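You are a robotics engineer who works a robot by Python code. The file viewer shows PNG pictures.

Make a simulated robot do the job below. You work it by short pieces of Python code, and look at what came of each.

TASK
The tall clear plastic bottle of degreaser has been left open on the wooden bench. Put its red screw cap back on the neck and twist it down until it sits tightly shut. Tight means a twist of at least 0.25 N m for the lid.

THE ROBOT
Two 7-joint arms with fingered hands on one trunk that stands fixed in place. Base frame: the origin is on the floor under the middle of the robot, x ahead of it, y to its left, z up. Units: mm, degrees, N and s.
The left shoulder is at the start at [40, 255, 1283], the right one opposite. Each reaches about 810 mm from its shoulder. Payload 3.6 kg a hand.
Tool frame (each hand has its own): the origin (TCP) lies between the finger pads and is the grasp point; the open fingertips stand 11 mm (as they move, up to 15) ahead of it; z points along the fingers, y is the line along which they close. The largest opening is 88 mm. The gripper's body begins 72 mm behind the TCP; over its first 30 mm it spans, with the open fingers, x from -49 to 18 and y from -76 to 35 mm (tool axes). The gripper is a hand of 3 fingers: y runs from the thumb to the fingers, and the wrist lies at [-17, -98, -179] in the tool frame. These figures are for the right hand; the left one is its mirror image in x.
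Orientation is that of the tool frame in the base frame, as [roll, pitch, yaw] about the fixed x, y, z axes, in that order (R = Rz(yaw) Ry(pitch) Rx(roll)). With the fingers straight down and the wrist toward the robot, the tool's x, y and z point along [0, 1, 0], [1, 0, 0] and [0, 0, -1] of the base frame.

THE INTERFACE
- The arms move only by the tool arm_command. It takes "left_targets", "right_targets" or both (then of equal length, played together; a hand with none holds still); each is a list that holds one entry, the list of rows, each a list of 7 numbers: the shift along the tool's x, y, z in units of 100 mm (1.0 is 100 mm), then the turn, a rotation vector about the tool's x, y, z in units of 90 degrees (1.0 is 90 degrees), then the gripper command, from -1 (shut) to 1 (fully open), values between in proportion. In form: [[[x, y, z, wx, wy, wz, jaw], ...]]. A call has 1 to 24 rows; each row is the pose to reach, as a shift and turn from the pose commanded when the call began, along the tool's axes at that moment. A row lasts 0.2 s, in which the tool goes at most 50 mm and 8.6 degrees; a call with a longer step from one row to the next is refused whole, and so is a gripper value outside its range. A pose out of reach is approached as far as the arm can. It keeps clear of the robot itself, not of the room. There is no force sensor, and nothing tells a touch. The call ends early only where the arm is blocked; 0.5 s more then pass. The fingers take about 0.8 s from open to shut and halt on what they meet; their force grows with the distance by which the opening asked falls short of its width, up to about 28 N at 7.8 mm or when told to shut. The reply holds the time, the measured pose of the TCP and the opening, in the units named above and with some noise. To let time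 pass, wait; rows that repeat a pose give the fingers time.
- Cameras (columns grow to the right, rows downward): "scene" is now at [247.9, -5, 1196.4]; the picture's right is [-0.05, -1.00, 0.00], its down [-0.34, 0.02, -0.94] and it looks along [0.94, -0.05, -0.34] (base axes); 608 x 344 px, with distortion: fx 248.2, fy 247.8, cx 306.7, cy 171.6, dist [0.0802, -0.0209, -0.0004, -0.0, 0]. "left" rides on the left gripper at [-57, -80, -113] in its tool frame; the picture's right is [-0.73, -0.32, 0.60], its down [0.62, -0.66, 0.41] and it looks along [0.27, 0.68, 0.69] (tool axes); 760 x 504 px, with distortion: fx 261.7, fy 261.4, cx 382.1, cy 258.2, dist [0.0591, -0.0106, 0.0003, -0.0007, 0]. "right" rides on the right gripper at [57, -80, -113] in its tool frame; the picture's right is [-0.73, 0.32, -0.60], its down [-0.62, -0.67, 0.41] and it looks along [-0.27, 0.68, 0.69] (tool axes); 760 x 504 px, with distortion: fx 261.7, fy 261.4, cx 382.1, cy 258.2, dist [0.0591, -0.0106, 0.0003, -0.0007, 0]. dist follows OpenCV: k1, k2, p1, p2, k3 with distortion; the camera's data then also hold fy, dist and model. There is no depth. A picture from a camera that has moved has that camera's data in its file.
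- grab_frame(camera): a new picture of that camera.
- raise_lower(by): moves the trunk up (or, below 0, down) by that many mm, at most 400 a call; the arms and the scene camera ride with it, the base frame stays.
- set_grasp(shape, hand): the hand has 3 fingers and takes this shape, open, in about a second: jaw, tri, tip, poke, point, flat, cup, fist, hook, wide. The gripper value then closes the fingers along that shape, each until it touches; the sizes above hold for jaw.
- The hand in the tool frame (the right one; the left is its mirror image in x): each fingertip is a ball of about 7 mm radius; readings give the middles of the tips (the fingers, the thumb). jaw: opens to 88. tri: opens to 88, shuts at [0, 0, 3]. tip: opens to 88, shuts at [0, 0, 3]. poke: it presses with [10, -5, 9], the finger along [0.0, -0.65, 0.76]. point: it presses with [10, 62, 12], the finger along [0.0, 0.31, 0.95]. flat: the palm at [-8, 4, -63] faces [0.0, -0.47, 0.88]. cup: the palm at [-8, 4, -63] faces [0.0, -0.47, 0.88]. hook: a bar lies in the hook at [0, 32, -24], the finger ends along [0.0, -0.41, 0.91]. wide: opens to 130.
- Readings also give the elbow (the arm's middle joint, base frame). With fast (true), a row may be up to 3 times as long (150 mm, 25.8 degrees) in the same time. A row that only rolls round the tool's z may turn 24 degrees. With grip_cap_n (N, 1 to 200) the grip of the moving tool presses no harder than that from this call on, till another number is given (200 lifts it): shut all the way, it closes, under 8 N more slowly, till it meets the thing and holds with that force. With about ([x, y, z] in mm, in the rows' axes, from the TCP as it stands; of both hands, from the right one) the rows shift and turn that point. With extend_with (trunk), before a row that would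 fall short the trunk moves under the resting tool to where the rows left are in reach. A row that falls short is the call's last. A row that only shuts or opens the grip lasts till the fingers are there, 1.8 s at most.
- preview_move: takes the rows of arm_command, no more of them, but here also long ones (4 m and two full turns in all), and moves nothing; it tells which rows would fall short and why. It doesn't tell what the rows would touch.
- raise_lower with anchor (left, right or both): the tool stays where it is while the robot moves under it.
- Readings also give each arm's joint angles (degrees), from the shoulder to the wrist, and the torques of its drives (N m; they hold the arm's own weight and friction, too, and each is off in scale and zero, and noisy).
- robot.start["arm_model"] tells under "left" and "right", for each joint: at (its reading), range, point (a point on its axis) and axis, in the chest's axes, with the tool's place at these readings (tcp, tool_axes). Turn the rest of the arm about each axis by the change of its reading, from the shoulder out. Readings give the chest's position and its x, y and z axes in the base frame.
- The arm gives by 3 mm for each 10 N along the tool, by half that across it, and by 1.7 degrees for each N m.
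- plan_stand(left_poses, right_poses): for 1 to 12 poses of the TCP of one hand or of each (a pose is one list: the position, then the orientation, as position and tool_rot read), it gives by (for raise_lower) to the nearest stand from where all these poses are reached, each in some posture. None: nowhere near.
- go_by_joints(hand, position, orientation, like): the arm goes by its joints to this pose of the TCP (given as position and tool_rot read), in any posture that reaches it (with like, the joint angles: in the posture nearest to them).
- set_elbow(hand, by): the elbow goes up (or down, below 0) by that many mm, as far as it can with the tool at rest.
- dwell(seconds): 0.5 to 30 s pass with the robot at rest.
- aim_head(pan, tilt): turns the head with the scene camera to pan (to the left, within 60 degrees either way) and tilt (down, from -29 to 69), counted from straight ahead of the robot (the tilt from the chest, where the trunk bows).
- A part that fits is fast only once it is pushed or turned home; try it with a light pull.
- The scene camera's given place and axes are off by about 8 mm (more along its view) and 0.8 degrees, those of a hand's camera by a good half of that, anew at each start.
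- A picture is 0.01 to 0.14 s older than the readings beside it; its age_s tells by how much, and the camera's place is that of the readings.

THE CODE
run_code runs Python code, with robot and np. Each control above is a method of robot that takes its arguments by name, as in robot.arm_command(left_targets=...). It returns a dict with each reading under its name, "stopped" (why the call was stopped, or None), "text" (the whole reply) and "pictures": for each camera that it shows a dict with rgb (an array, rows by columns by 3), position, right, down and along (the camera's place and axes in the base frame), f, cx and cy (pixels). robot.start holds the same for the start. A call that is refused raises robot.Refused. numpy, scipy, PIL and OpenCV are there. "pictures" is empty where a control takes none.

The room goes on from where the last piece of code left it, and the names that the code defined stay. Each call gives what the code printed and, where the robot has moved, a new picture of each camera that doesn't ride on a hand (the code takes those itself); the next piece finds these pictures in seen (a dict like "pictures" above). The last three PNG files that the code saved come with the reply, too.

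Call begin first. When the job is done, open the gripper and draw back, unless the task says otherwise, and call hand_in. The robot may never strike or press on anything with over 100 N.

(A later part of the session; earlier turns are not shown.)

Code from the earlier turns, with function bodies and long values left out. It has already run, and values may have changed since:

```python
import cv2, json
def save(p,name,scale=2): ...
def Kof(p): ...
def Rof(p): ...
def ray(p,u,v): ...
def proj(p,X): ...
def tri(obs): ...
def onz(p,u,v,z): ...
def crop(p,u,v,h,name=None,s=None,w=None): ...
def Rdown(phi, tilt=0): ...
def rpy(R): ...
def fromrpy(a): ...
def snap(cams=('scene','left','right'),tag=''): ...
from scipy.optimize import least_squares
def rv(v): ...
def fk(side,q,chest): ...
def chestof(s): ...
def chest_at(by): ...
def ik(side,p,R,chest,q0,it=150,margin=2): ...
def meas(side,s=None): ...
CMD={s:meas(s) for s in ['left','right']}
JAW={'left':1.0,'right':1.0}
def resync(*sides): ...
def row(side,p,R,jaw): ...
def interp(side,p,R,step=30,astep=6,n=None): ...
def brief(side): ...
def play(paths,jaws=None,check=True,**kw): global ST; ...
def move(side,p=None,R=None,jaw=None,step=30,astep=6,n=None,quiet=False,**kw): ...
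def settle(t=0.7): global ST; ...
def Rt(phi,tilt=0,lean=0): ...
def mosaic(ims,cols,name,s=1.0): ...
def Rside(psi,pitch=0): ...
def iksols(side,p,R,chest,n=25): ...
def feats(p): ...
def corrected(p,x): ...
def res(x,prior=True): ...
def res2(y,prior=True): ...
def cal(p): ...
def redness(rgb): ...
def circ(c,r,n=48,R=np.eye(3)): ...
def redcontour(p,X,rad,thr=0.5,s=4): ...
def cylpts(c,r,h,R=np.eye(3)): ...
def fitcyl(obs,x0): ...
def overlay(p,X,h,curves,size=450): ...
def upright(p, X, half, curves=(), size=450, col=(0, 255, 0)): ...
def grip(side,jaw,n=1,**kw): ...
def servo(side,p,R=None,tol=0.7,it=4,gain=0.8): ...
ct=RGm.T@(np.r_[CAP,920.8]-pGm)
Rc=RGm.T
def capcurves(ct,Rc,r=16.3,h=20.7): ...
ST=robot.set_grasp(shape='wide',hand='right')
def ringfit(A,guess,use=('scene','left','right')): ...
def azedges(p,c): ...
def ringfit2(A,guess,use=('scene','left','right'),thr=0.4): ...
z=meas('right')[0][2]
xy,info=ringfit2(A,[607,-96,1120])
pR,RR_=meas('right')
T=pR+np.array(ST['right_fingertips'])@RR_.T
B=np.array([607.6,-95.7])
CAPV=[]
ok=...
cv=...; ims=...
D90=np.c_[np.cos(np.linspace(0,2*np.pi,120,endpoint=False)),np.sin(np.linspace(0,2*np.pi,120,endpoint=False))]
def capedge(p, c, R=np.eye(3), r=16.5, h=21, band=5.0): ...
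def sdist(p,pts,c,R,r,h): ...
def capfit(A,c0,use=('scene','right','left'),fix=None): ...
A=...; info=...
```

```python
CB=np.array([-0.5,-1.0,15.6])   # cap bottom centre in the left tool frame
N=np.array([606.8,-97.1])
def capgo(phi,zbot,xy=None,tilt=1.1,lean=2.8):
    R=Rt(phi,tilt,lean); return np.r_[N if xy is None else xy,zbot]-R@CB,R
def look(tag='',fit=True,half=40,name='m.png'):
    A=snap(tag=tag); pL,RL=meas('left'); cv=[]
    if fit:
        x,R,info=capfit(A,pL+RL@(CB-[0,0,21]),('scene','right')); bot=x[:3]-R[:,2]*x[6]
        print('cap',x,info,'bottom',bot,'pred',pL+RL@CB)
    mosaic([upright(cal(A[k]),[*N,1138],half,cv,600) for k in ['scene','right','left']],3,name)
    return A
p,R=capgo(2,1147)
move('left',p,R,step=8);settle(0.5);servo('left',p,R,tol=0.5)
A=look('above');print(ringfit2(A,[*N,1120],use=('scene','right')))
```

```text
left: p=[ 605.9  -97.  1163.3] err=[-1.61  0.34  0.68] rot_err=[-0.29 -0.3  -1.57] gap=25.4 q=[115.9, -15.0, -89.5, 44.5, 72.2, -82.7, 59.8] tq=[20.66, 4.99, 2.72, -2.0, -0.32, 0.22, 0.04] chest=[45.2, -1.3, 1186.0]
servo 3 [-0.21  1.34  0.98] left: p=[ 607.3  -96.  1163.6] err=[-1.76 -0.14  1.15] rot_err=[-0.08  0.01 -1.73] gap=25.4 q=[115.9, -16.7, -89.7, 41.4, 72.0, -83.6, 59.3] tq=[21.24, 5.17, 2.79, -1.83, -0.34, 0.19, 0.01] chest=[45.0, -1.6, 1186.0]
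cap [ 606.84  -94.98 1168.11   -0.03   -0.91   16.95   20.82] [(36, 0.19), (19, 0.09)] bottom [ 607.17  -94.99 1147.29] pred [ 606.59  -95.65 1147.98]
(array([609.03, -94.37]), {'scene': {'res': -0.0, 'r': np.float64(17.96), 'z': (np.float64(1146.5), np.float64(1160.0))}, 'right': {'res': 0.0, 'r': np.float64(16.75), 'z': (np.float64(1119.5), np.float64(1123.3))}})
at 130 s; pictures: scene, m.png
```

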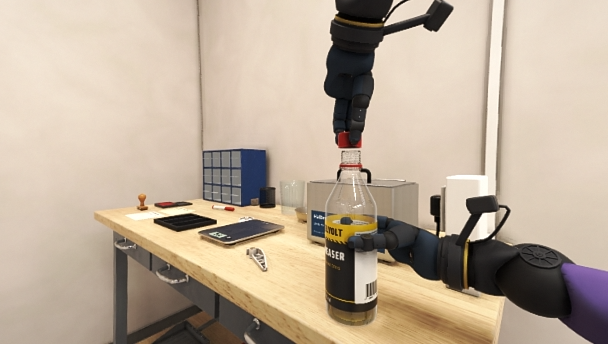

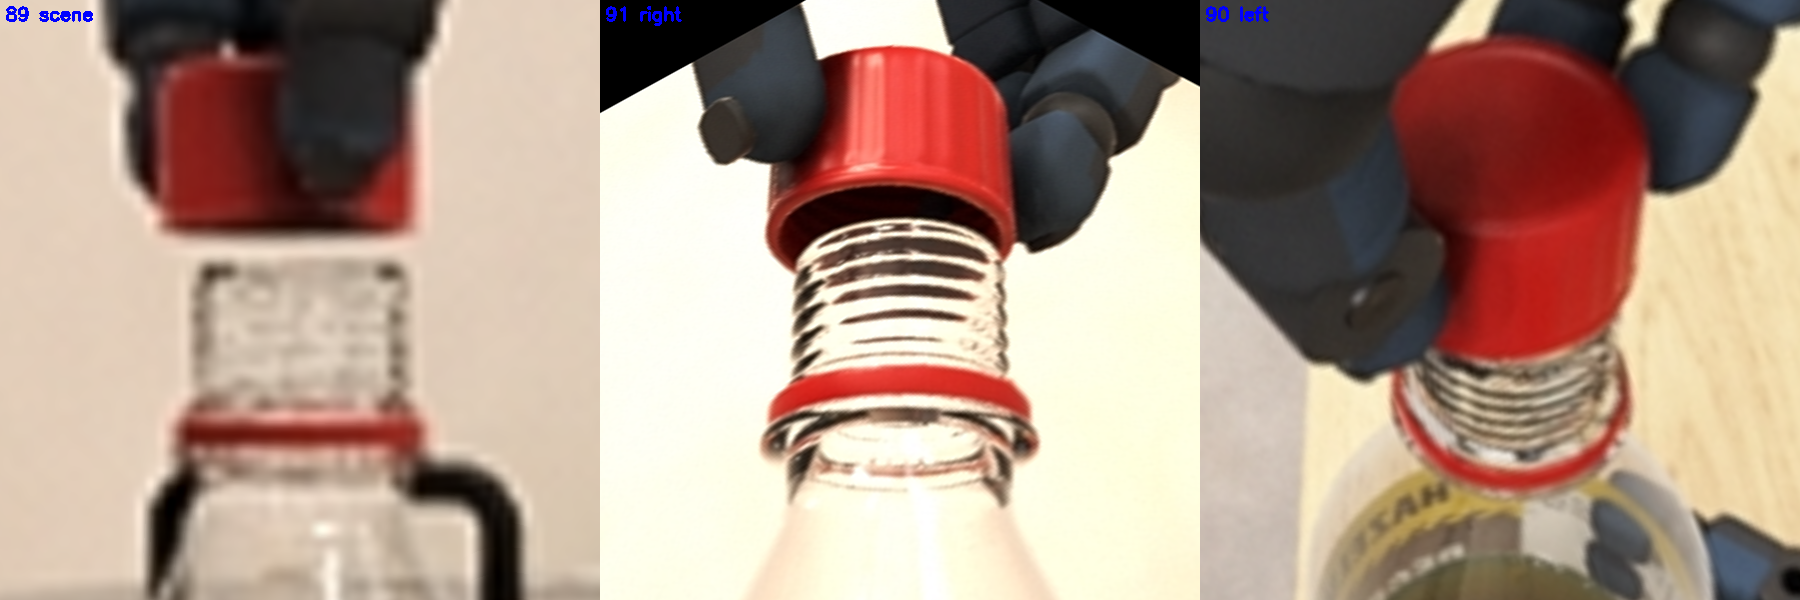

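```python
def ringfit3(A,guess,use=('scene','right')):
    A2={}
    for k in use:
        p=dict(cal(A[k])); m=np.zeros(p['rgb'].shape[:2],np.uint8)
        cv2.fillConvexPoly(m,cv2.convexHull(np.round(proj(p,cylpts([*guess[:2],1123],21,9))).astype(np.int32)),1)
        im=p['rgb'].copy(); im[m==0]=255; p['rgb']=im; A2[k]=p
    return ringfit2(A2,guess,use)
def offset(A):
    pL,RL=meas('left'); x,R,info=capfit(A,pL+RL@(CB-[0,0,21]),('scene','right')); bot=x[:3]-R[:,2]*x[6]
    xy,inf=ringfit3(A,[*N,1120]); print('cap bottom',bot,'tilt',x[3:5],'ring',xy,'offset',bot[:2]-xy,'tcp',pL); return bot,xy
bot,xy=offset(A)
for it in range(4):
    d=xy-bot[:2]
    if np.linalg.norm(d)<0.5: break
    move('left',CMD['left'][0]+np.r_[d*0.9,0],quiet=True);settle(0.6)
    A=look('align',fit=False);bot,xy=offset(A)
print(brief('left'))
```

```text
cap bottom [ 607.17  -94.99 1147.29] tilt [-0.03 -0.91] ring [606.68 -97.17] offset [0.49 2.18] tcp [ 607.3  -96.  1163.6]
cap bottom [ 606.62  -96.29 1148.18] tilt [0.36 0.04] ring [607.19 -97.06] offset [-0.56  0.77] tcp [ 607.5  -98.8 1163.8]
cap bottom [ 606.71  -97.26 1147.63] tilt [ 0.16 -0.54] ring [606.86 -97.17] offset [-0.15 -0.09] tcp [ 606.5  -99.8 1162.6]
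left: p=[ 606.5  -99.8 1162.6] err=[-2.62 -1.28  0.15] rot_err=[-0.08  0.01 -1.83] gap=25.6 q=[115.9, -17.3, -89.6, 40.4, 72.0, -83.6, 58.9] tq=[20.66, 4.56, 2.65, -1.7, -0.34, 0.25, -0.03] chest=[45.2, -1.7, 1186.0]
at 132 s; pictures: scene, m.png
```

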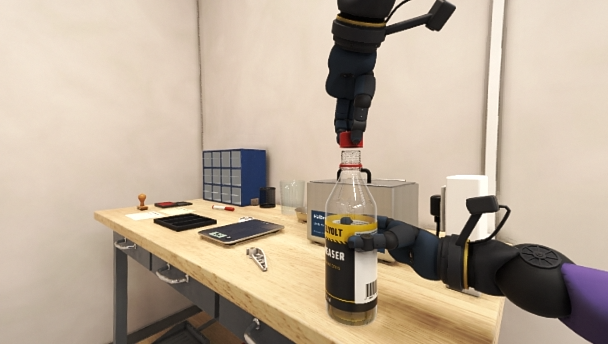

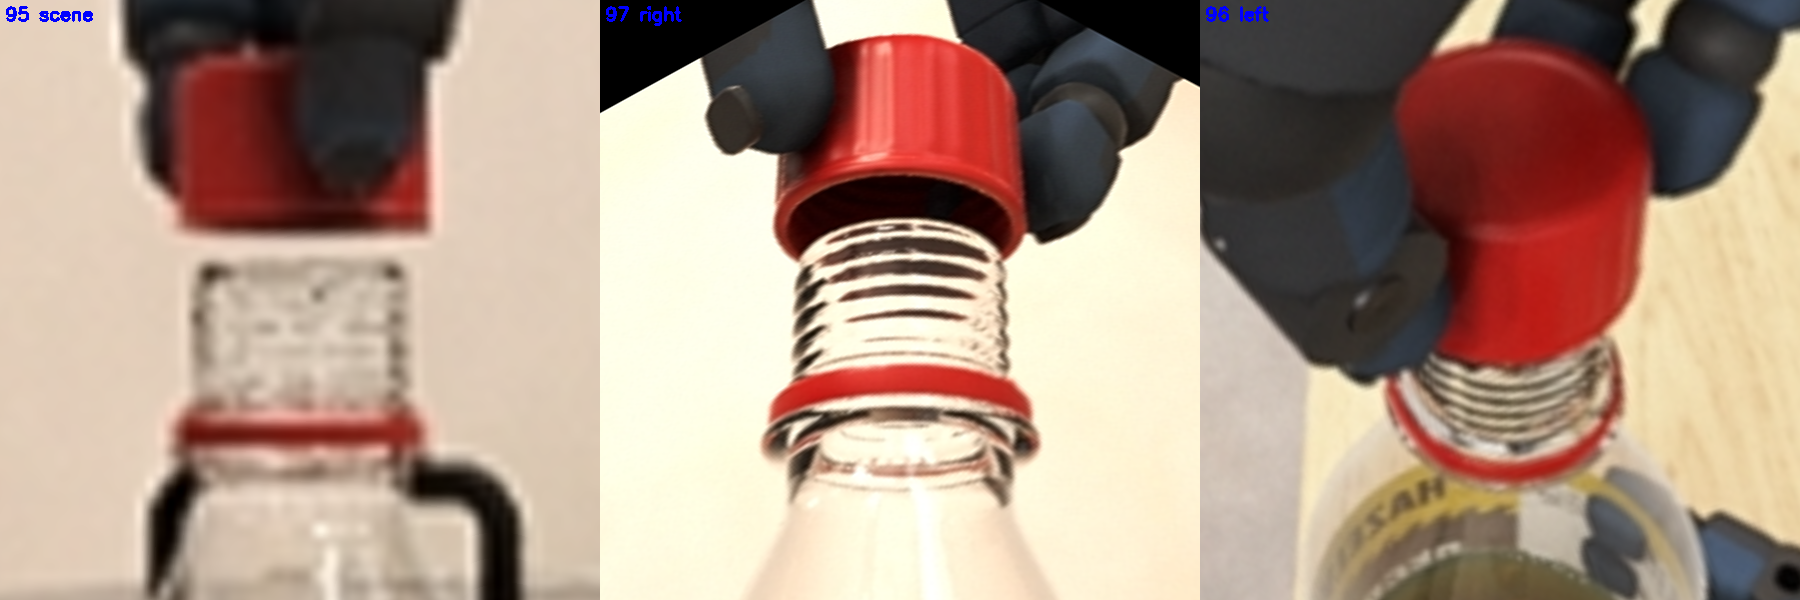

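```python
def tq(side='left',n=4):
    global ST
    out=[]
    for k in range(n):
        ST=robot.dwell(seconds=0.5); out.append(ST[side+'_joint torques'])
    return np.mean(out,0)
T0=tq();print(T0)
for k in range(3):
    move('left',CMD['left'][0]+[0,0,-3],n=2,quiet=True);T=tq(n=2)
    A=look('down',fit=False);bot,xy=offset(A);print('  err',meas('left')[0]-CMD['left'][0],'dT',T-T0,ST['left_fingertips'])
    d=xy-bot[:2]
    if k==0 and np.linalg.norm(d)>0.7:
        move('left',CMD['left'][0]+np.r_[d*0.7,0],quiet=True);settle(0.6);A=look('align',fit=False);bot,xy=offset(A)
    if T[0]-T0[0]<-3: break
```

```text
[20.91  4.56  2.85 -1.92 -0.34  0.26 -0.01]
cap bottom [ 606.6   -98.11 1145.65] tilt [-0.62 -2.77] ring [606.67 -97.17] offset [-0.07 -0.94] tcp [ 607.3 -100.1 1161.4]
  err [-1.82 -1.58  1.95] dT [ 0.36  0.19 -0.25 -0.02  0.    0.    0.01] [[-9.7, 20.1, 2.4], [11.0, 19.9, 4.0], [1.0, -23.1, 1.8]]
cap bottom [ 606.62  -96.23 1145.69] tilt [0.11 0.67] ring [606.65 -97.17] offset [-0.04  0.94] tcp [ 607.1  -97.6 1160.2]
cap bottom [ 606.31  -96.74 1142.29] tilt [-0.19 -2.89] ring [606.67 -97.15] offset [-0.36  0.4 ] tcp [ 607.1  -98.6 1157. ]
  err [-2.07 -0.74  0.55] dT [ 0.45 -0.47 -0.14 -0.06 -0.03 -0.03 -0.  ] [[-9.7, 20.1, 2.4], [11.0, 19.9, 4.0], [1.0, -23.1, 1.8]]
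cap bottom [ 605.87  -97.46 1138.68] tilt [-1.79 -1.91] ring [606.72 -97.13] offset [-0.84 -0.32] tcp [ 606.9  -98.9 1154.2]
  err [-2.27 -1.04  0.75] dT [ 0.39 -0.5  -0.02  0.02 -0.   -0.02  0.  ] [[-9.7, 20.1, 2.4], [11.0, 19.9, 4.0], [1.0, -23.1, 1.8]]
at 141 s; pictures: scene, m.png
```

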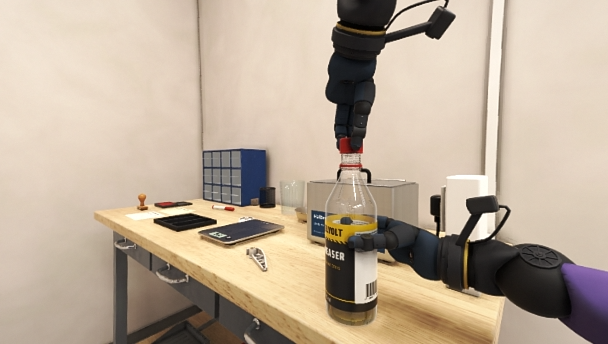

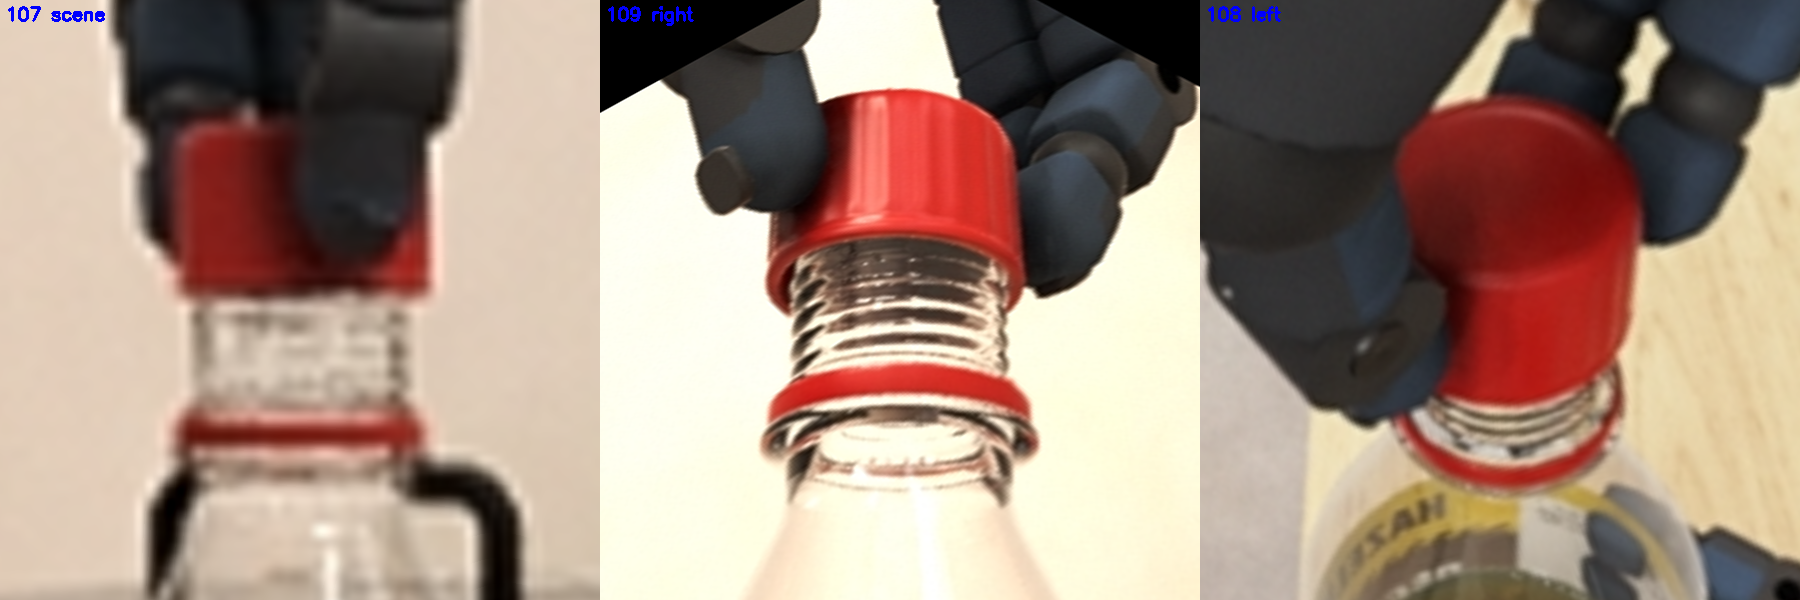

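```python
T0=tq()
def wrench(dT,side='left'):
    pp,RR,pts,ax=fk(side,ST[side+'_joint angles'],chestof(ST))
    J=np.c_[np.cross(ax,pp-pts)/1000,ax]; w=1/np.array([.5,.5,.3,.3,.04,.04,.03])
    return np.linalg.lstsq(np.r_[J*w[:,None],np.diag([.02,.02,.02,4,4,0.5])],np.r_[dT*w,np.zeros(6)],rcond=None)[0]  # force/torque the hand exerts
for k in range(8):
    move('left',CMD['left'][0]+[0,0,-2],n=2,quiet=True);T=tq(n=2);W=wrench(T-T0)
    A=look('down',fit=False);bot,xy=offset(A);print('  err',meas('left')[0]-CMD['left'][0],'dT',T-T0,'W',W,ST['left_fingertips'])
    if W[2]<-3.5: break
```

```text
cap bottom [ 605.83  -97.49 1137.61] tilt [-0.12 -2.18] ring [606.39 -97.08] offset [-0.56 -0.41] tcp [ 607.7  -98.3 1152.7]
  err [-1.47 -0.44  1.25] dT [-0.04  0.16  0.09 -0.05 -0.02  0.01 -0.03] W [ 0.11  0.22  0.14 -0.02  0.02 -0.04] [[-9.7, 20.1, 2.4], [11.0, 19.9, 4.0], [1.0, -23.1, 1.8]]
cap bottom [ 605.4   -97.22 1135.59] tilt [-0.23 -0.15] ring [606.66 -97.3 ] offset [-1.27  0.07] tcp [ 607.2  -98.7 1151.4]
  err [-1.97 -0.84  1.95] dT [ 0.26 -0.06  0.26  0.28  0.    0.02 -0.02] W [-0.68 -0.04  0.65  0.01 -0.05 -0.02] [[-9.7, 20.1, 2.4], [11.0, 19.9, 4.0], [1.0, -23.1, 1.8]]
cap bottom [ 606.76  -96.38 1133.45] tilt [ 1.52 -0.06] ring [606.68 -97.12] offset [0.08 0.74] tcp [ 607.9  -97.9 1149.7]
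  err [-1.27 -0.04  2.25] dT [ 0.13 -0.1   0.02  0.14 -0.02  0.04 -0.02] W [-0.14 -0.16  0.16  0.02 -0.04 -0.02] [[-9.7, 20.1, 2.4], [11.0, 19.9, 4.0], [1.0, -23.1, 1.8]]
cap bottom [ 606.57  -97.58 1131.58] tilt [-0.17 -1.21] ring [606.69 -97.12] offset [-0.12 -0.46] tcp [ 608.7  -98.7 1147.4]
  err [-0.47 -0.84  1.95] dT [ 0.51 -0.02  0.05  0.12 -0.03 -0.01  0.01] W [-0.48  0.01  0.71  0.02 -0.04  0.02] [[-9.7, 20.1, 2.4], [11.0, 19.9, 4.0], [1.0, -23.1, 1.8]]
cap bottom [ 606.25  -97.76 1129.3 ] tilt [0.03 0.05] ring [606.15 -97.94] offset [0.1  0.19] tcp [ 608.5  -99.6 1145.7]
  err [-0.67 -1.74  2.25] dT [ 0.15 -0.47 -0.    0.11  0.07  0.04 -0.03] W [-0.27 -0.43  0.07  0.04  0.   -0.02] [[-9.7, 20.1, 2.4], [11.0, 19.9, 4.0], [-0.4, -23.4, 2.4]]
cap bottom [ 606.24  -97.34 1127.55] tilt [ 0.1  -2.12] ring [606.02 -97.51] offset [0.23 0.18] tcp [ 607.8  -97.5 1143.7]
  err [-1.37  0.36  2.25] dT [ 1.06 -0.17  0.46  0.23 -0.01  0.07 -0.01] W [-1.06 -0.14  1.94 -0.   -0.03 -0.03] [[-10.1, 19.8, 3.7], [11.0, 19.9, 4.0], [-0.4, -23.4, 2.4]]
cap bottom [ 606.62  -96.86 1127.6 ] tilt [ 0.44 -2.02] ring [606.16 -97.12] offset [0.46 0.26] tcp [ 607.9  -98.4 1142.5]
  err [-1.27 -0.54  3.05] dT [-2.32 -1.45 -0.23  0.74  0.26 -0.18 -0.07] W [-0.87 -1.05 -3.56  0.22 -0.18  0.09] [[-9.9, 19.2, 3.4], [10.5, 19.5, 2.9], [0.0, -21.7, 1.8]]
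at 155 s; pictures: scene, m.png
```

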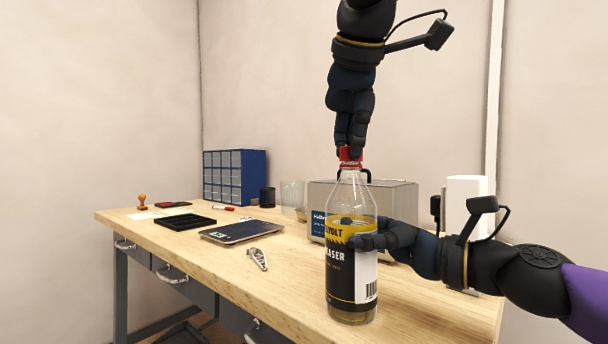

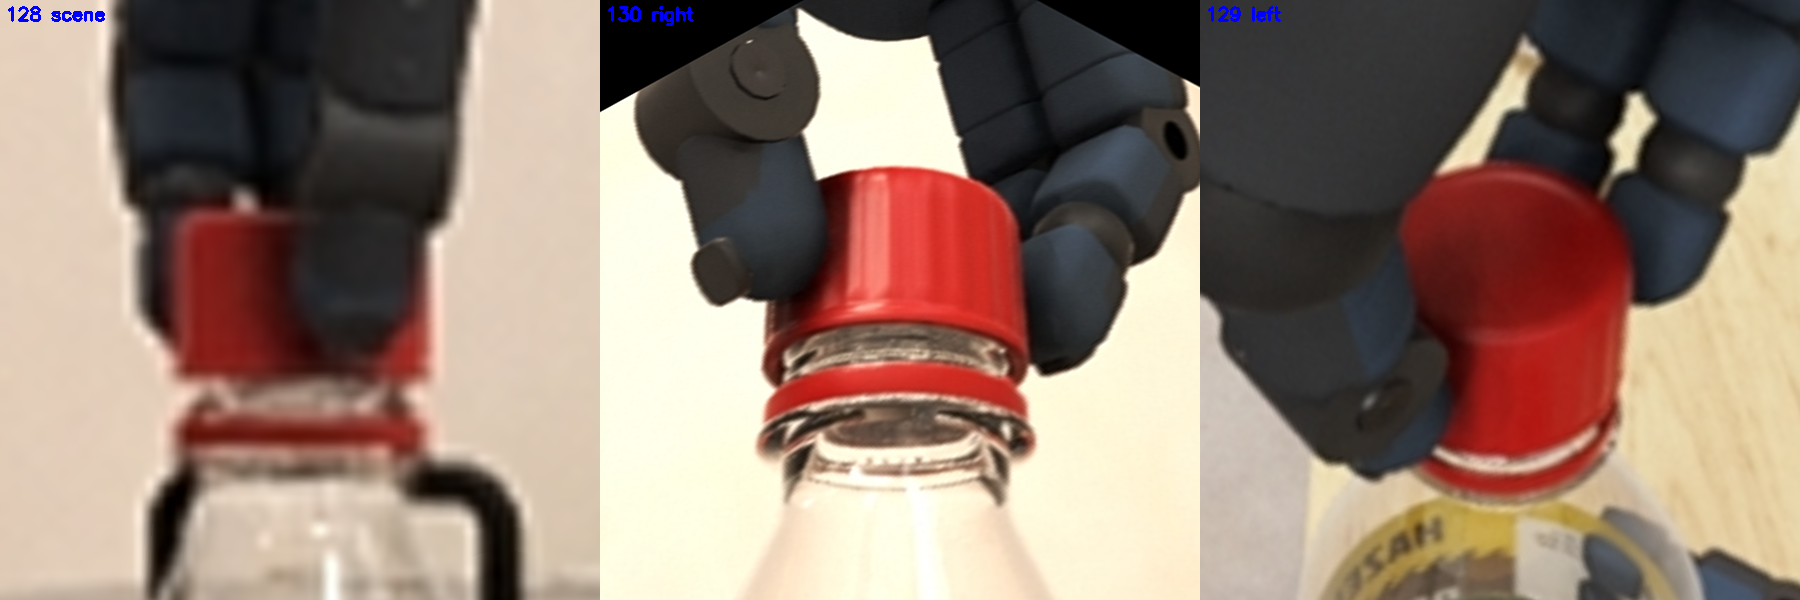

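```python
def heading(R): return np.degrees(np.arctan2(R[1,1],R[0,1]))
def turn(dphi,dz=0,shift=(0,0),astep=4,jaw=None,cb=None,**kw):
    cb=CB if cb is None else cb
    p0,R0=CMD['left']; c=p0+R0@cb; n=max(1,int(np.ceil(abs(dphi)/astep))); path=[]
    for k in range(1,n+1):
        f=k/n; R=rv([0,0,np.radians(dphi*f)]*np.ones(3))@R0; path.append((c+np.r_[shift,dz]*f-R@cb,R))
    return play({'left':path},{'left':JAW['left'] if jaw is None else jaw},**kw)
HIST=[]
def status(tag,pics=True,n=2):
    TL=[];TRr=[]
    global ST
    for k in range(n):
        ST=robot.dwell(seconds=0.5); TL.append(ST['left_joint torques']);TRr.append(ST['right_joint torques'])
    TL=np.mean(TL,0);TRr=np.mean(TRr,0);pL,RL=meas('left')
    d=dict(tag=tag,phi=heading(RL),TL=TL,TR=TRr,st=ST,cmd=CMD['left'])
    s=f"{tag} phi={heading(RL):.1f} (cmd {heading(CMD['left'][1]):.1f}) c={pL+RL@CB} err={pL-CMD['left'][0]} gap={ST['left_finger_gap']} TL={TL} TR={TRr}"
    if pics:
        A=look(tag,fit=False); d['A']=A
        x,R,info=capfit(A,np.r_[N,ZC[0]+21],('scene','right')); bot=x[:3]-R[:,2]*x[6]; d['bot']=bot; d['top']=x[2]
        s+=f"\n      cap bottom {bot} top {x[2]:.1f} tilt {x[3:5]}"
    HIST.append(d); print(s); return d
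ZC=[1127.5]
pL,RL=meas('left'); CB=RL.T@(np.r_[606.5,-97.1,1127.5]-pL); print(CB)
N=np.array([606.5,-97.1])
d=status('s1 start')
for k in range(4):
    pL,RL=meas('left'); e=N-(pL+RL@CB)[:2]
    if not turn(-16,dz=-0.15,shift=0.6*e): break
    d=status('s1')
```

```text
[ 0.54 -1.67 15.02]
s1 start phi=2.0 (cmd 3.8) c=[ 606.5  -97.1 1127.5] err=[-1.27 -0.54  3.05] gap=26.3 TL=[18.95  3.14  2.7  -1.17 -0.05  0.08 -0.04] TR=[14.13  3.11  4.72  3.09  0.33 -0.8   0.26]
      cap bottom [ 606.87  -96.58 1127.75] top 1148.5 tilt [ 0.76 -1.53]
s1 phi=-14.0 (cmd -12.2) c=[ 606.04  -97.67 1127.6 ] err=[-1.76 -1.08  3.3 ] gap=26.2 TL=[18.63  1.65  3.15 -0.31  0.06  0.29 -0.04] TR=[13.99  2.23  4.11  3.18  0.33 -0.61  0.25]
      cap bottom [ 605.68  -98.04 1127.3 ] top 1148.2 tilt [ 0.15 -2.11]
s1 phi=-29.6 (cmd -28.2) c=[ 605.67  -97.62 1127.7 ] err=[-2.44 -1.4   3.55] gap=25.8 TL=[17.89  0.95  2.63  0.01  0.16 -0.01 -0.05] TR=[14.46  2.71  4.47  3.19  0.34 -0.78  0.28]
      cap bottom [ 605.42  -97.38 1127.01] top 1147.7 tilt [-0.33 -3.69]
s1 phi=-46.0 (cmd -44.2) c=[ 608.09  -97.37 1125.5 ] err=[-0.5  -1.43  1.5 ] gap=26.8 TL=[19.12  1.75  2.78 -0.22 -0.05  0.28 -0.05] TR=[13.98  2.14  3.85  4.14  0.39 -0.27  0.21]
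      cap bottom [ 609.16  -95.76 1125.49] top 1146.4 tilt [-2.47  5.78]
s1 phi=-61.8 (cmd -60.2) c=[ 606.07  -94.92 1127.2 ] err=[-1.5   0.93  3.35] gap=26.8 TL=[19.02  1.64  2.88 -0.14  0.07 -0.25 -0.11] TR=[14.45  3.62  5.11  2.88  0.32 -1.02  0.3 ]
      cap bottom [ 605.87  -96.11 1126.31] top 1147.0 tilt [2.49 1.9 ]
at 164 s; pictures: scene, m.png
```

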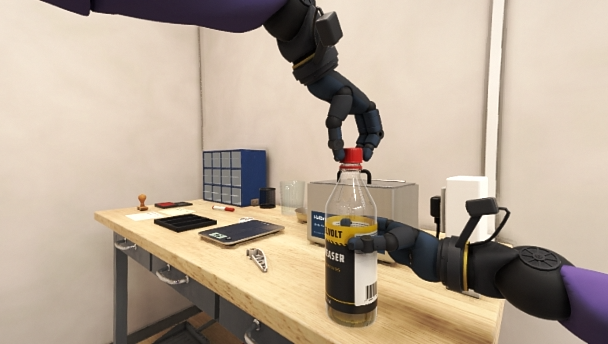

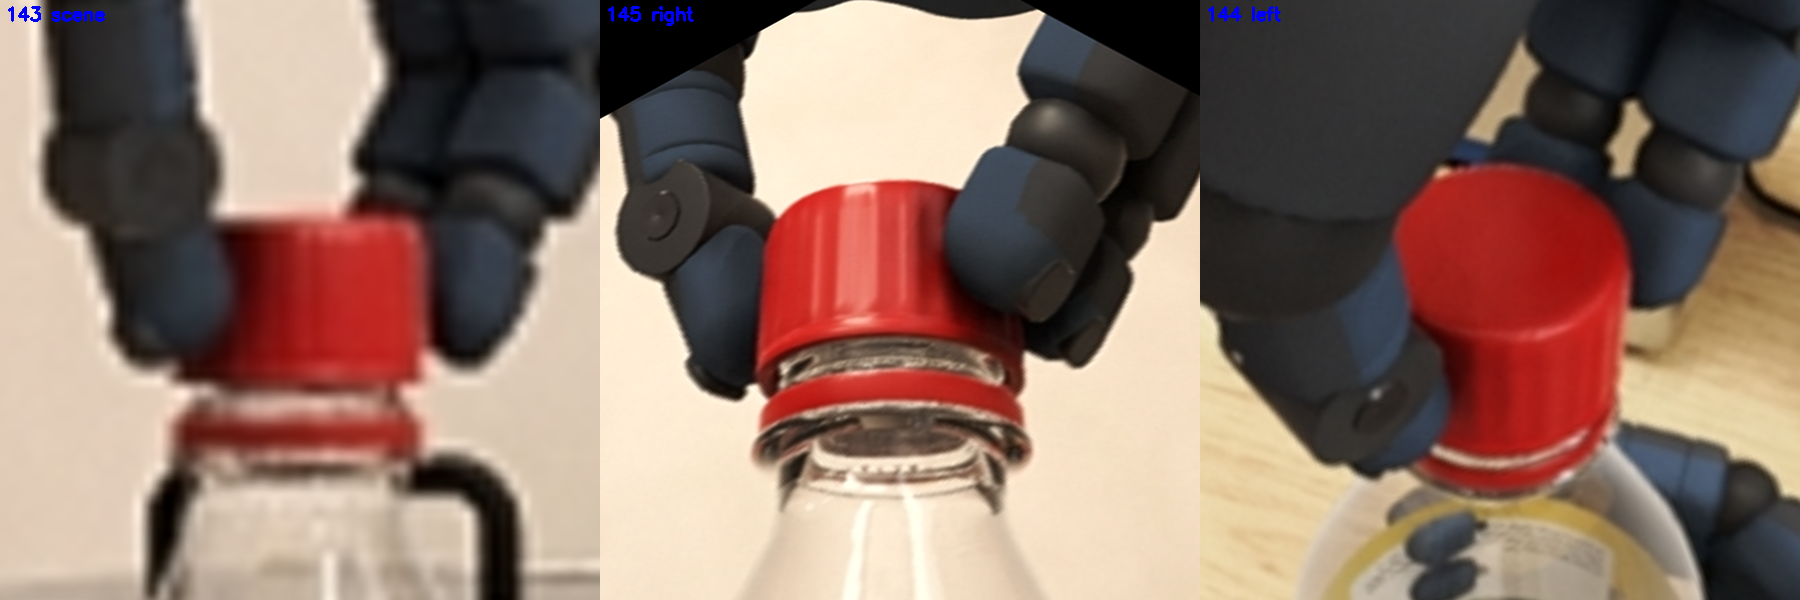

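```python
def gapmeas(A):
    # heights on the near side, in the right camera: cap top, cap bottom, ring top, ring bottom
    p=cal(A['right']); o=p['position']; u=(o[:2]-N)/np.linalg.norm(o[:2]-N); zs=np.arange(1112,1156,0.05); prof=[]
    for a in np.radians([-25,-15,-5,5]):
        w=np.array([[np.cos(a),-np.sin(a)],[np.sin(a),np.cos(a)]])@u
        uv=proj(p,np.c_[np.tile(N+16.8*w,(len(zs),1)),zs]).astype(np.float32)
        prof.append(redness(cv2.remap(p['rgb'].astype(np.float32),uv[:,:1],uv[:,1:],cv2.INTER_LINEAR)[:,0]))
    m=np.median(prof,0)>0.42; return np.round(zs[1:][m[1:]!=m[:-1]],2)
for d in HIST: print(d['tag'],round(d['phi']),gapmeas(d['A']))
TOT=[HIST[0]['phi']-HIST[-1]['phi']]
grip('left',0.15)
ok=turn(66,dz=1.5,astep=8); d=status('back1'); print(gapmeas(d['A']))
```

```text
s1 start 2 [1118.5 1122.1 1127.  1148.2]
s1 -14 [1118.9 1122.5 1127.3 1148.7]
s1 -30 [1118.7  1122.35 1126.9  1148.  ]
s1 -46 [1116.5  1120.05 1124.4  1144.85]
s1 -62 [1117.6 1121.2 1125.4 1146.3]
left jaw 0.15 gap 49.6 [[-10.4, 32.8, 3.9], [9.6, 33.2, 4.6], [0.1, -33.9, 1.9]] t 165.5
back1 phi=4.1 (cmd 5.8) c=[ 604.63  -97.25 1125.9 ] err=[-2.94 -1.5   0.55] gap=50.0 TL=[20.71  4.17  2.98 -2.69 -0.39  0.24 -0.01] TR=[13.47  3.33  4.12  2.87  0.25 -0.5   0.15]
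      cap bottom [ 605.13  -97.05 1124.34] top 1145.3 tilt [-2.5   1.52]
[1116.7  1120.25 1124.55 1145.65]
at 169 s; pictures: scene, m.png
```

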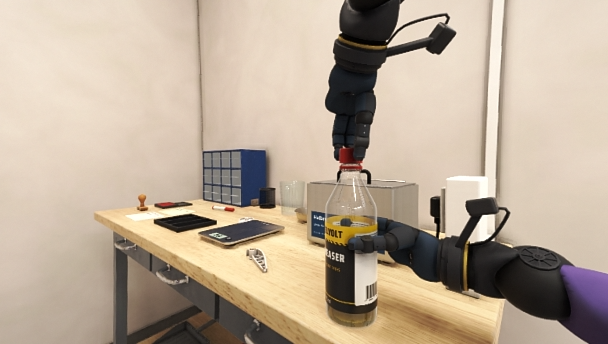

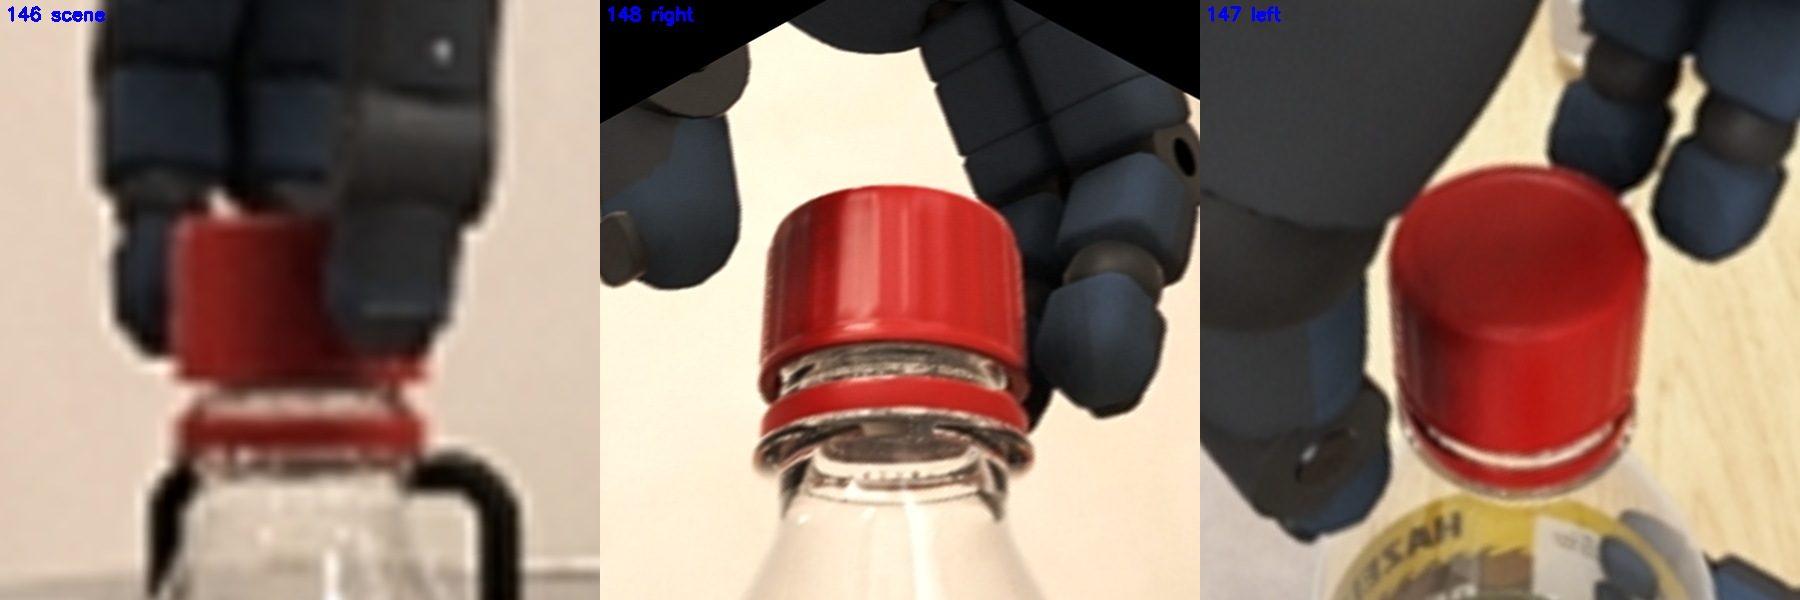

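```python
CB=np.array([0.2,-1.4,15.0])
def stroke(name,force=14,parts=3,dphi=-22,lim=-0.3):
    global N
    A=HIST[-1]['A']; xy,_=ringfit3(A,[*N,1120]); N=0.5*N+0.5*xy
    g=gapmeas(A); zb=1122.2+(g[2]-g[1] if len(g)==4 else 0); ZC[0]=zb
    for k in range(2):
        pL,RL=meas('left'); e=np.r_[N,zb]-(pL+RL@CB)
        if np.linalg.norm(e)<0.9: break
        move('left',CMD['left'][0]+0.75*e,quiet=True,check=False); settle(0.5)
    grip('left',-1,grip_cap_n=force)
    d0=d=status(name+' gripped',pics=False); hard=False
    for k in range(parts):
        pL,RL=meas('left'); e=N-(pL+RL@CB)[:2]
        if not turn(dphi,dz=dphi*3.4/360,shift=0.4*e): hard=True;break
        d=status(name); print('      gap',gapmeas(d['A']))
        if d['TL'][6]<lim: hard=True;break
    TOT.append(d0['phi']-d['phi']); return hard
def back(name,to=6):
    grip('left',0.15)
    ok=turn(to-heading(CMD['left'][1]),astep=8); d=status(name); print('      gap',gapmeas(d['A']),'total',np.round(TOT),sum(TOT))
for s in ['s2','s3']:
    hard=stroke(s)
    if hard: print('HARD');break
    back('back '+s)
```

```text
left jaw -1 gap 25.9 [[-10.5, 20.0, 5.0], [10.1, 20.3, 3.7], [-0.3, -22.5, 3.0]] t 173.2
s2 gripped phi=4.0 (cmd 5.8) c=[ 605.92  -97.57 1127.21] err=[-2.21 -2.06  1.64] gap=25.4 TL=[21.05  4.18  2.89 -2.15 -0.2   0.08  0.04] TR=[13.79  2.77  4.58  2.75  0.3  -0.78  0.26]
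s2 phi=-18.1 (cmd -16.2) c=[ 605.82  -96.64 1126.3 ] err=[-2.48 -1.24  0.94] gap=25.2 TL=[19.32  2.77  3.12 -0.82  0.01 -0.06 -0.05] TR=[14.04  3.04  4.54  2.62  0.28 -0.86  0.31]
      cap bottom [ 604.73  -96.01 1124.31] top 1146.1 tilt [ 2.29 -5.53]
      gap [1117.05 1120.7  1124.7  1145.65]
s2 phi=-39.9 (cmd -38.2) c=[ 606.74  -96.   1126.11] err=[-1.78 -0.45  0.95] gap=25.3 TL=[20.83  2.33  3.32 -0.92 -0.06 -0.02 -0.05] TR=[13.71  3.48  4.62  3.02  0.3  -0.8   0.28]
      cap bottom [ 604.9   -96.56 1124.18] top 1145.0 tilt [-5.83  0.25]
      gap [1116.95 1120.55 1124.3  1145.2 ]
s2 phi=-62.0 (cmd -60.2) c=[ 606.28  -97.57 1126.11] err=[-1.97 -1.51  1.16] gap=25.3 TL=[22.23  1.57  3.34  0.51  0.19  0.38  0.  ] TR=[13.82  2.09  3.6   3.52  0.32 -0.39  0.22]
      cap bottom [ 607.31  -97.41 1127.16] top 1146.1 tilt [3.55 2.82]
      gap [1117.5  1121.05 1124.6  1145.45]
left jaw 0.15 gap 50.3 [[-10.2, 32.1, 3.6], [9.5, 33.1, 4.5], [0.1, -33.7, 1.9]] t 183.1
back s2 phi=4.0 (cmd 6.0) c=[ 604.74  -97.04 1125.21] err=[-3.45 -1.06  0.26] gap=50.3 TL=[21.5   4.46  2.88 -2.04 -0.33  0.21 -0.03] TR=[13.48  2.42  3.67  3.5   0.3  -0.41  0.23]
      cap bottom [ 606.35  -97.52 1123.62] top 1145.2 tilt [-3.04  2.36]
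      gap [1117.3  1120.85 1124.4  1145.25] total [64. 66.] 129.83437273746378
left jaw -1 gap 25.1 [[-9.6, 17.9, 4.4], [9.7, 17.3, 4.1], [0.1, -23.2, 2.0]] t 189.1
s3 gripped phi=4.0 (cmd 6.0) c=[ 607.02  -96.74 1125.01] err=[-2.55 -0.58 -0.31] gap=25.1 TL=[21.66  3.62  3.11 -2.08 -0.3   0.24 -0.05] TR=[13.62  2.88  3.85  3.03  0.21 -0.6   0.19]
s3 phi=-17.8 (cmd -16.0) c=[ 607.94  -96.57 1125.41] err=[-1.55 -0.18  0.3 ] gap=24.7 TL=[25.39  3.28  4.78 -2.17 -0.48  0.7  -0.01] TR=[13.18  3.25  3.87  2.75  0.17 -0.55  0.16]
      cap bottom [ 606.57  -97.16 1124.77] top 1145.7 tilt [-0.42 -6.5 ]
      gap [1117.55 1121.15 1124.4  1145.25]
s3 phi=-39.6 (cmd -38.0) c=[ 607.28  -97.08 1124.81] err=[-1.67 -0.4  -0.09] gap=24.8 TL=[24.64  1.43  4.59 -0.22 -0.05  0.6   0.01] TR=[13.46  2.8   4.13  2.38  0.23 -0.69  0.27]
      cap bottom [ 605.23  -97.37 1124.75] top 1146.4 tilt [-2.24  2.62]
      gap [1119.05 1122.7  1125.8  1147.05]
s3 phi=-61.5 (cmd -60.0) c=[ 605.95  -98.01 1125.1 ] err=[-2.72 -1.15  0.41] gap=24.6 TL=[27.05  2.75  5.12  0.23  0.29  0.93  0.1 ] TR=[12.66  3.16  3.42  1.86  0.12 -0.57  0.28]
      cap bottom [ 605.58  -96.94 1125.49] top 1147.2 tilt [-0.31 -1.13]
      gap [1119.6  1123.15 1126.2  1147.45]
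left jaw 0.15 gap 49.2 [[-9.4, 32.7, 2.5], [10.1, 32.9, 3.5], [0.1, -33.1, 2.1]] t 200.2
back s3 phi=4.1 (cmd 6.0) c=[ 606.74  -98.74 1124.91] err=[-1.9  -2.    0.21] gap=49.2 TL=[20.84  4.52  2.88 -1.77 -0.33  0.22 -0.01] TR=[13.53  3.25  4.28  2.91  0.23 -0.69  0.16]
      cap bottom [ 605.3   -97.16 1125.19] top 1146.0 tilt [-0.07  0.05]
      gap [1118.45 1122.1  1125.   1146.45] total [64. 66. 66.] 195.35932726749562
at 204 s; pictures: scene, m.png
```

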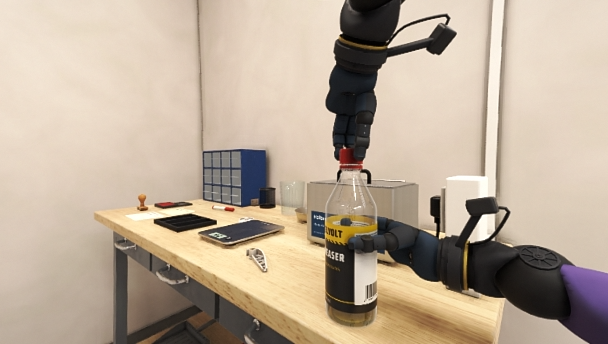

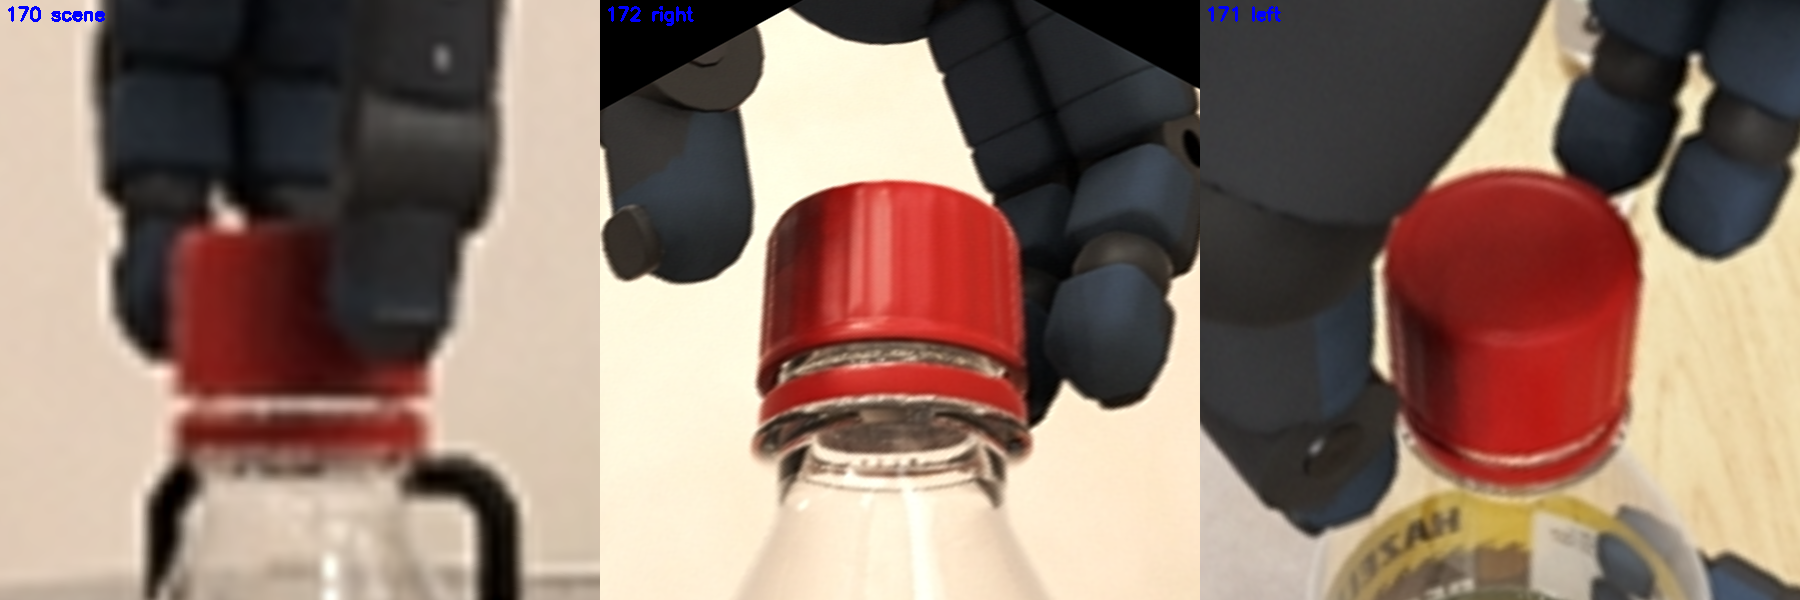

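```python
def stroke(name,force=14,parts=3,dphi=-22,lim=-0.25,bias=-1.5):
    global N
    A=HIST[-1]['A']; xy,_=ringfit3(A,[*N,1120]); N=0.5*N+0.5*xy
    g=gapmeas(A); zb=1122.6+(g[2]-g[1] if len(g)==4 else 0); ZC[0]=zb
    for k in range(2):
        pL,RL=meas('left'); e=np.r_[N,zb]-(pL+RL@CB)
        if np.linalg.norm(e)<0.9: break
        move('left',CMD['left'][0]+0.75*e,quiet=True,check=False); settle(0.5)
    grip('left',-1,grip_cap_n=force)
    d0=d=status(name+' gripped',pics=False); hard=False
    for k in range(parts):
        pL,RL=meas('left'); e=N-(pL+RL@CB)[:2]
        dz=dphi*3.7/360+(bias if k==0 else float(np.clip(-(d['TL'][0]-20)*0.3,-1.5,1)))
        if not turn(dphi,dz=dz,shift=0.4*e): hard=True;break
        d=status(name); print('      gap',gapmeas(d['A']))
        if d['TL'][6]<lim: hard=True;break
    TOT.append(d0['phi']-d['phi']); return hard
for s in ['s4','s5']:
    hard=stroke(s)
    if hard: print('HARD');break
    back('back '+s)
```

```text
left jaw -1 gap 27.6 [[-9.5, 19.9, 2.9], [9.9, 19.5, 2.6], [0.3, -22.7, 2.0]] t 207.1
s4 gripped phi=4.2 (cmd 6.0) c=[ 606.14  -95.65 1126.31] err=[-1.73 -0.97  0.8 ] gap=26.9 TL=[21.41  3.93  2.9  -1.71 -0.28  0.16 -0.03] TR=[13.59  3.44  4.56  2.41  0.2  -0.84  0.22]
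s4 phi=-17.8 (cmd -16.0) c=[ 605.88  -95.88 1125.41] err=[-2.03 -0.49  1.63] gap=26.5 TL=[18.69  2.02  3.1  -0.7   0.11  0.06 -0.03] TR=[13.39  2.01  3.79  3.13  0.27 -0.46  0.25]
      cap bottom [ 603.7   -97.02 1123.69] top 1144.8 tilt [-1.11 -5.99]
      gap [1117.8  1121.45 1124.05 1145.15]
s4 phi=-39.8 (cmd -38.0) c=[ 606.85  -97.72 1125.91] err=[-1.22 -1.7   1.96] gap=26.5 TL=[20.14 -0.04  3.5   0.28  0.17  0.37 -0.01] TR=[13.67  1.9   3.45  3.42  0.29 -0.34  0.21]
      cap bottom [ 603.49  -98.56 1122.86] top 1143.9 tilt [-1.78  0.13]
      gap [1117.95 1121.55 1123.95 1145.25]
s4 phi=-61.6 (cmd -60.0) c=[ 606.2   -96.51 1125.5 ] err=[-1.59 -0.57  1.83] gap=26.5 TL=[20.13  0.73  2.66  0.52  0.21  0.06 -0.1 ] TR=[12.68  3.02  3.    2.76  0.21 -0.17  0.29]
      cap bottom [ 605.46  -97.67 1124.11] top 1145.2 tilt [10.05 -6.5 ]
      gap [1117.2 1120.9 1123.1 1144.6]
left jaw 0.15 gap 49.4 [[-10.0, 33.1, 4.2], [9.7, 33.0, 4.3], [0.1, -34.0, 1.8]] t 217.1
back s4 phi=4.2 (cmd 6.0) c=[ 605.17  -96.57 1125.  ] err=[-2.66 -0.72  1.33] gap=50.2 TL=[21.04  4.84  2.9  -2.13 -0.32  0.22 -0.02] TR=[14.04  3.34  4.79  3.17  0.28 -0.84  0.23]
      cap bottom [ 604.95  -97.51 1123.47] top 1144.4 tilt [-2.92  2.42]
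      gap [1117.8  1121.35 1123.6  1145.05] total [64. 66. 66. 66.] 261.1680570612063
left jaw -1 gap 26.2 [[-10.0, 20.0, 3.1], [11.0, 20.4, 2.7], [-0.5, -22.4, 1.4]] t 224.2
s5 gripped phi=4.3 (cmd 6.0) c=[ 606.09  -97.4  1124.5 ] err=[-2.12 -0.83  0.24] gap=26.1 TL=[22.19  4.61  3.31 -1.52 -0.33  0.23 -0.05] TR=[13.43  3.32  4.58  2.22  0.16 -0.84  0.15]
s5 phi=-17.5 (cmd -16.0) c=[ 605.73  -96.97 1125.01] err=[-2.42 -0.37  2.46] gap=26.0 TL=[19.44  2.04  3.5  -0.96  0.01  0.36 -0.18] TR=[13.28  2.53  3.76  2.73  0.14 -0.45  0.15]
      cap bottom [ 605.24  -97.25 1122.79] top 1144.0 tilt [ 1.2  -7.72]
      gap [1116.75 1120.4  1122.5  1143.6 ]
s5 phi=-38.8 (cmd -38.0) c=[ 606.6   -96.61 1124.41] err=[-1.56  0.27  1.92] gap=26.3 TL=[21.6   1.21  3.9   0.07  0.13  0.45 -0.3 ] TR=[13.04  2.56  3.57  2.54  0.15 -0.23  0.15]
      cap bottom [ 605.4   -98.74 1122.78] top 1143.7 tilt [-5.21  0.87]
      gap [1117.8  1121.4  1123.45 1144.6 ]
HARD
at 230 s; pictures: scene, m.png
```

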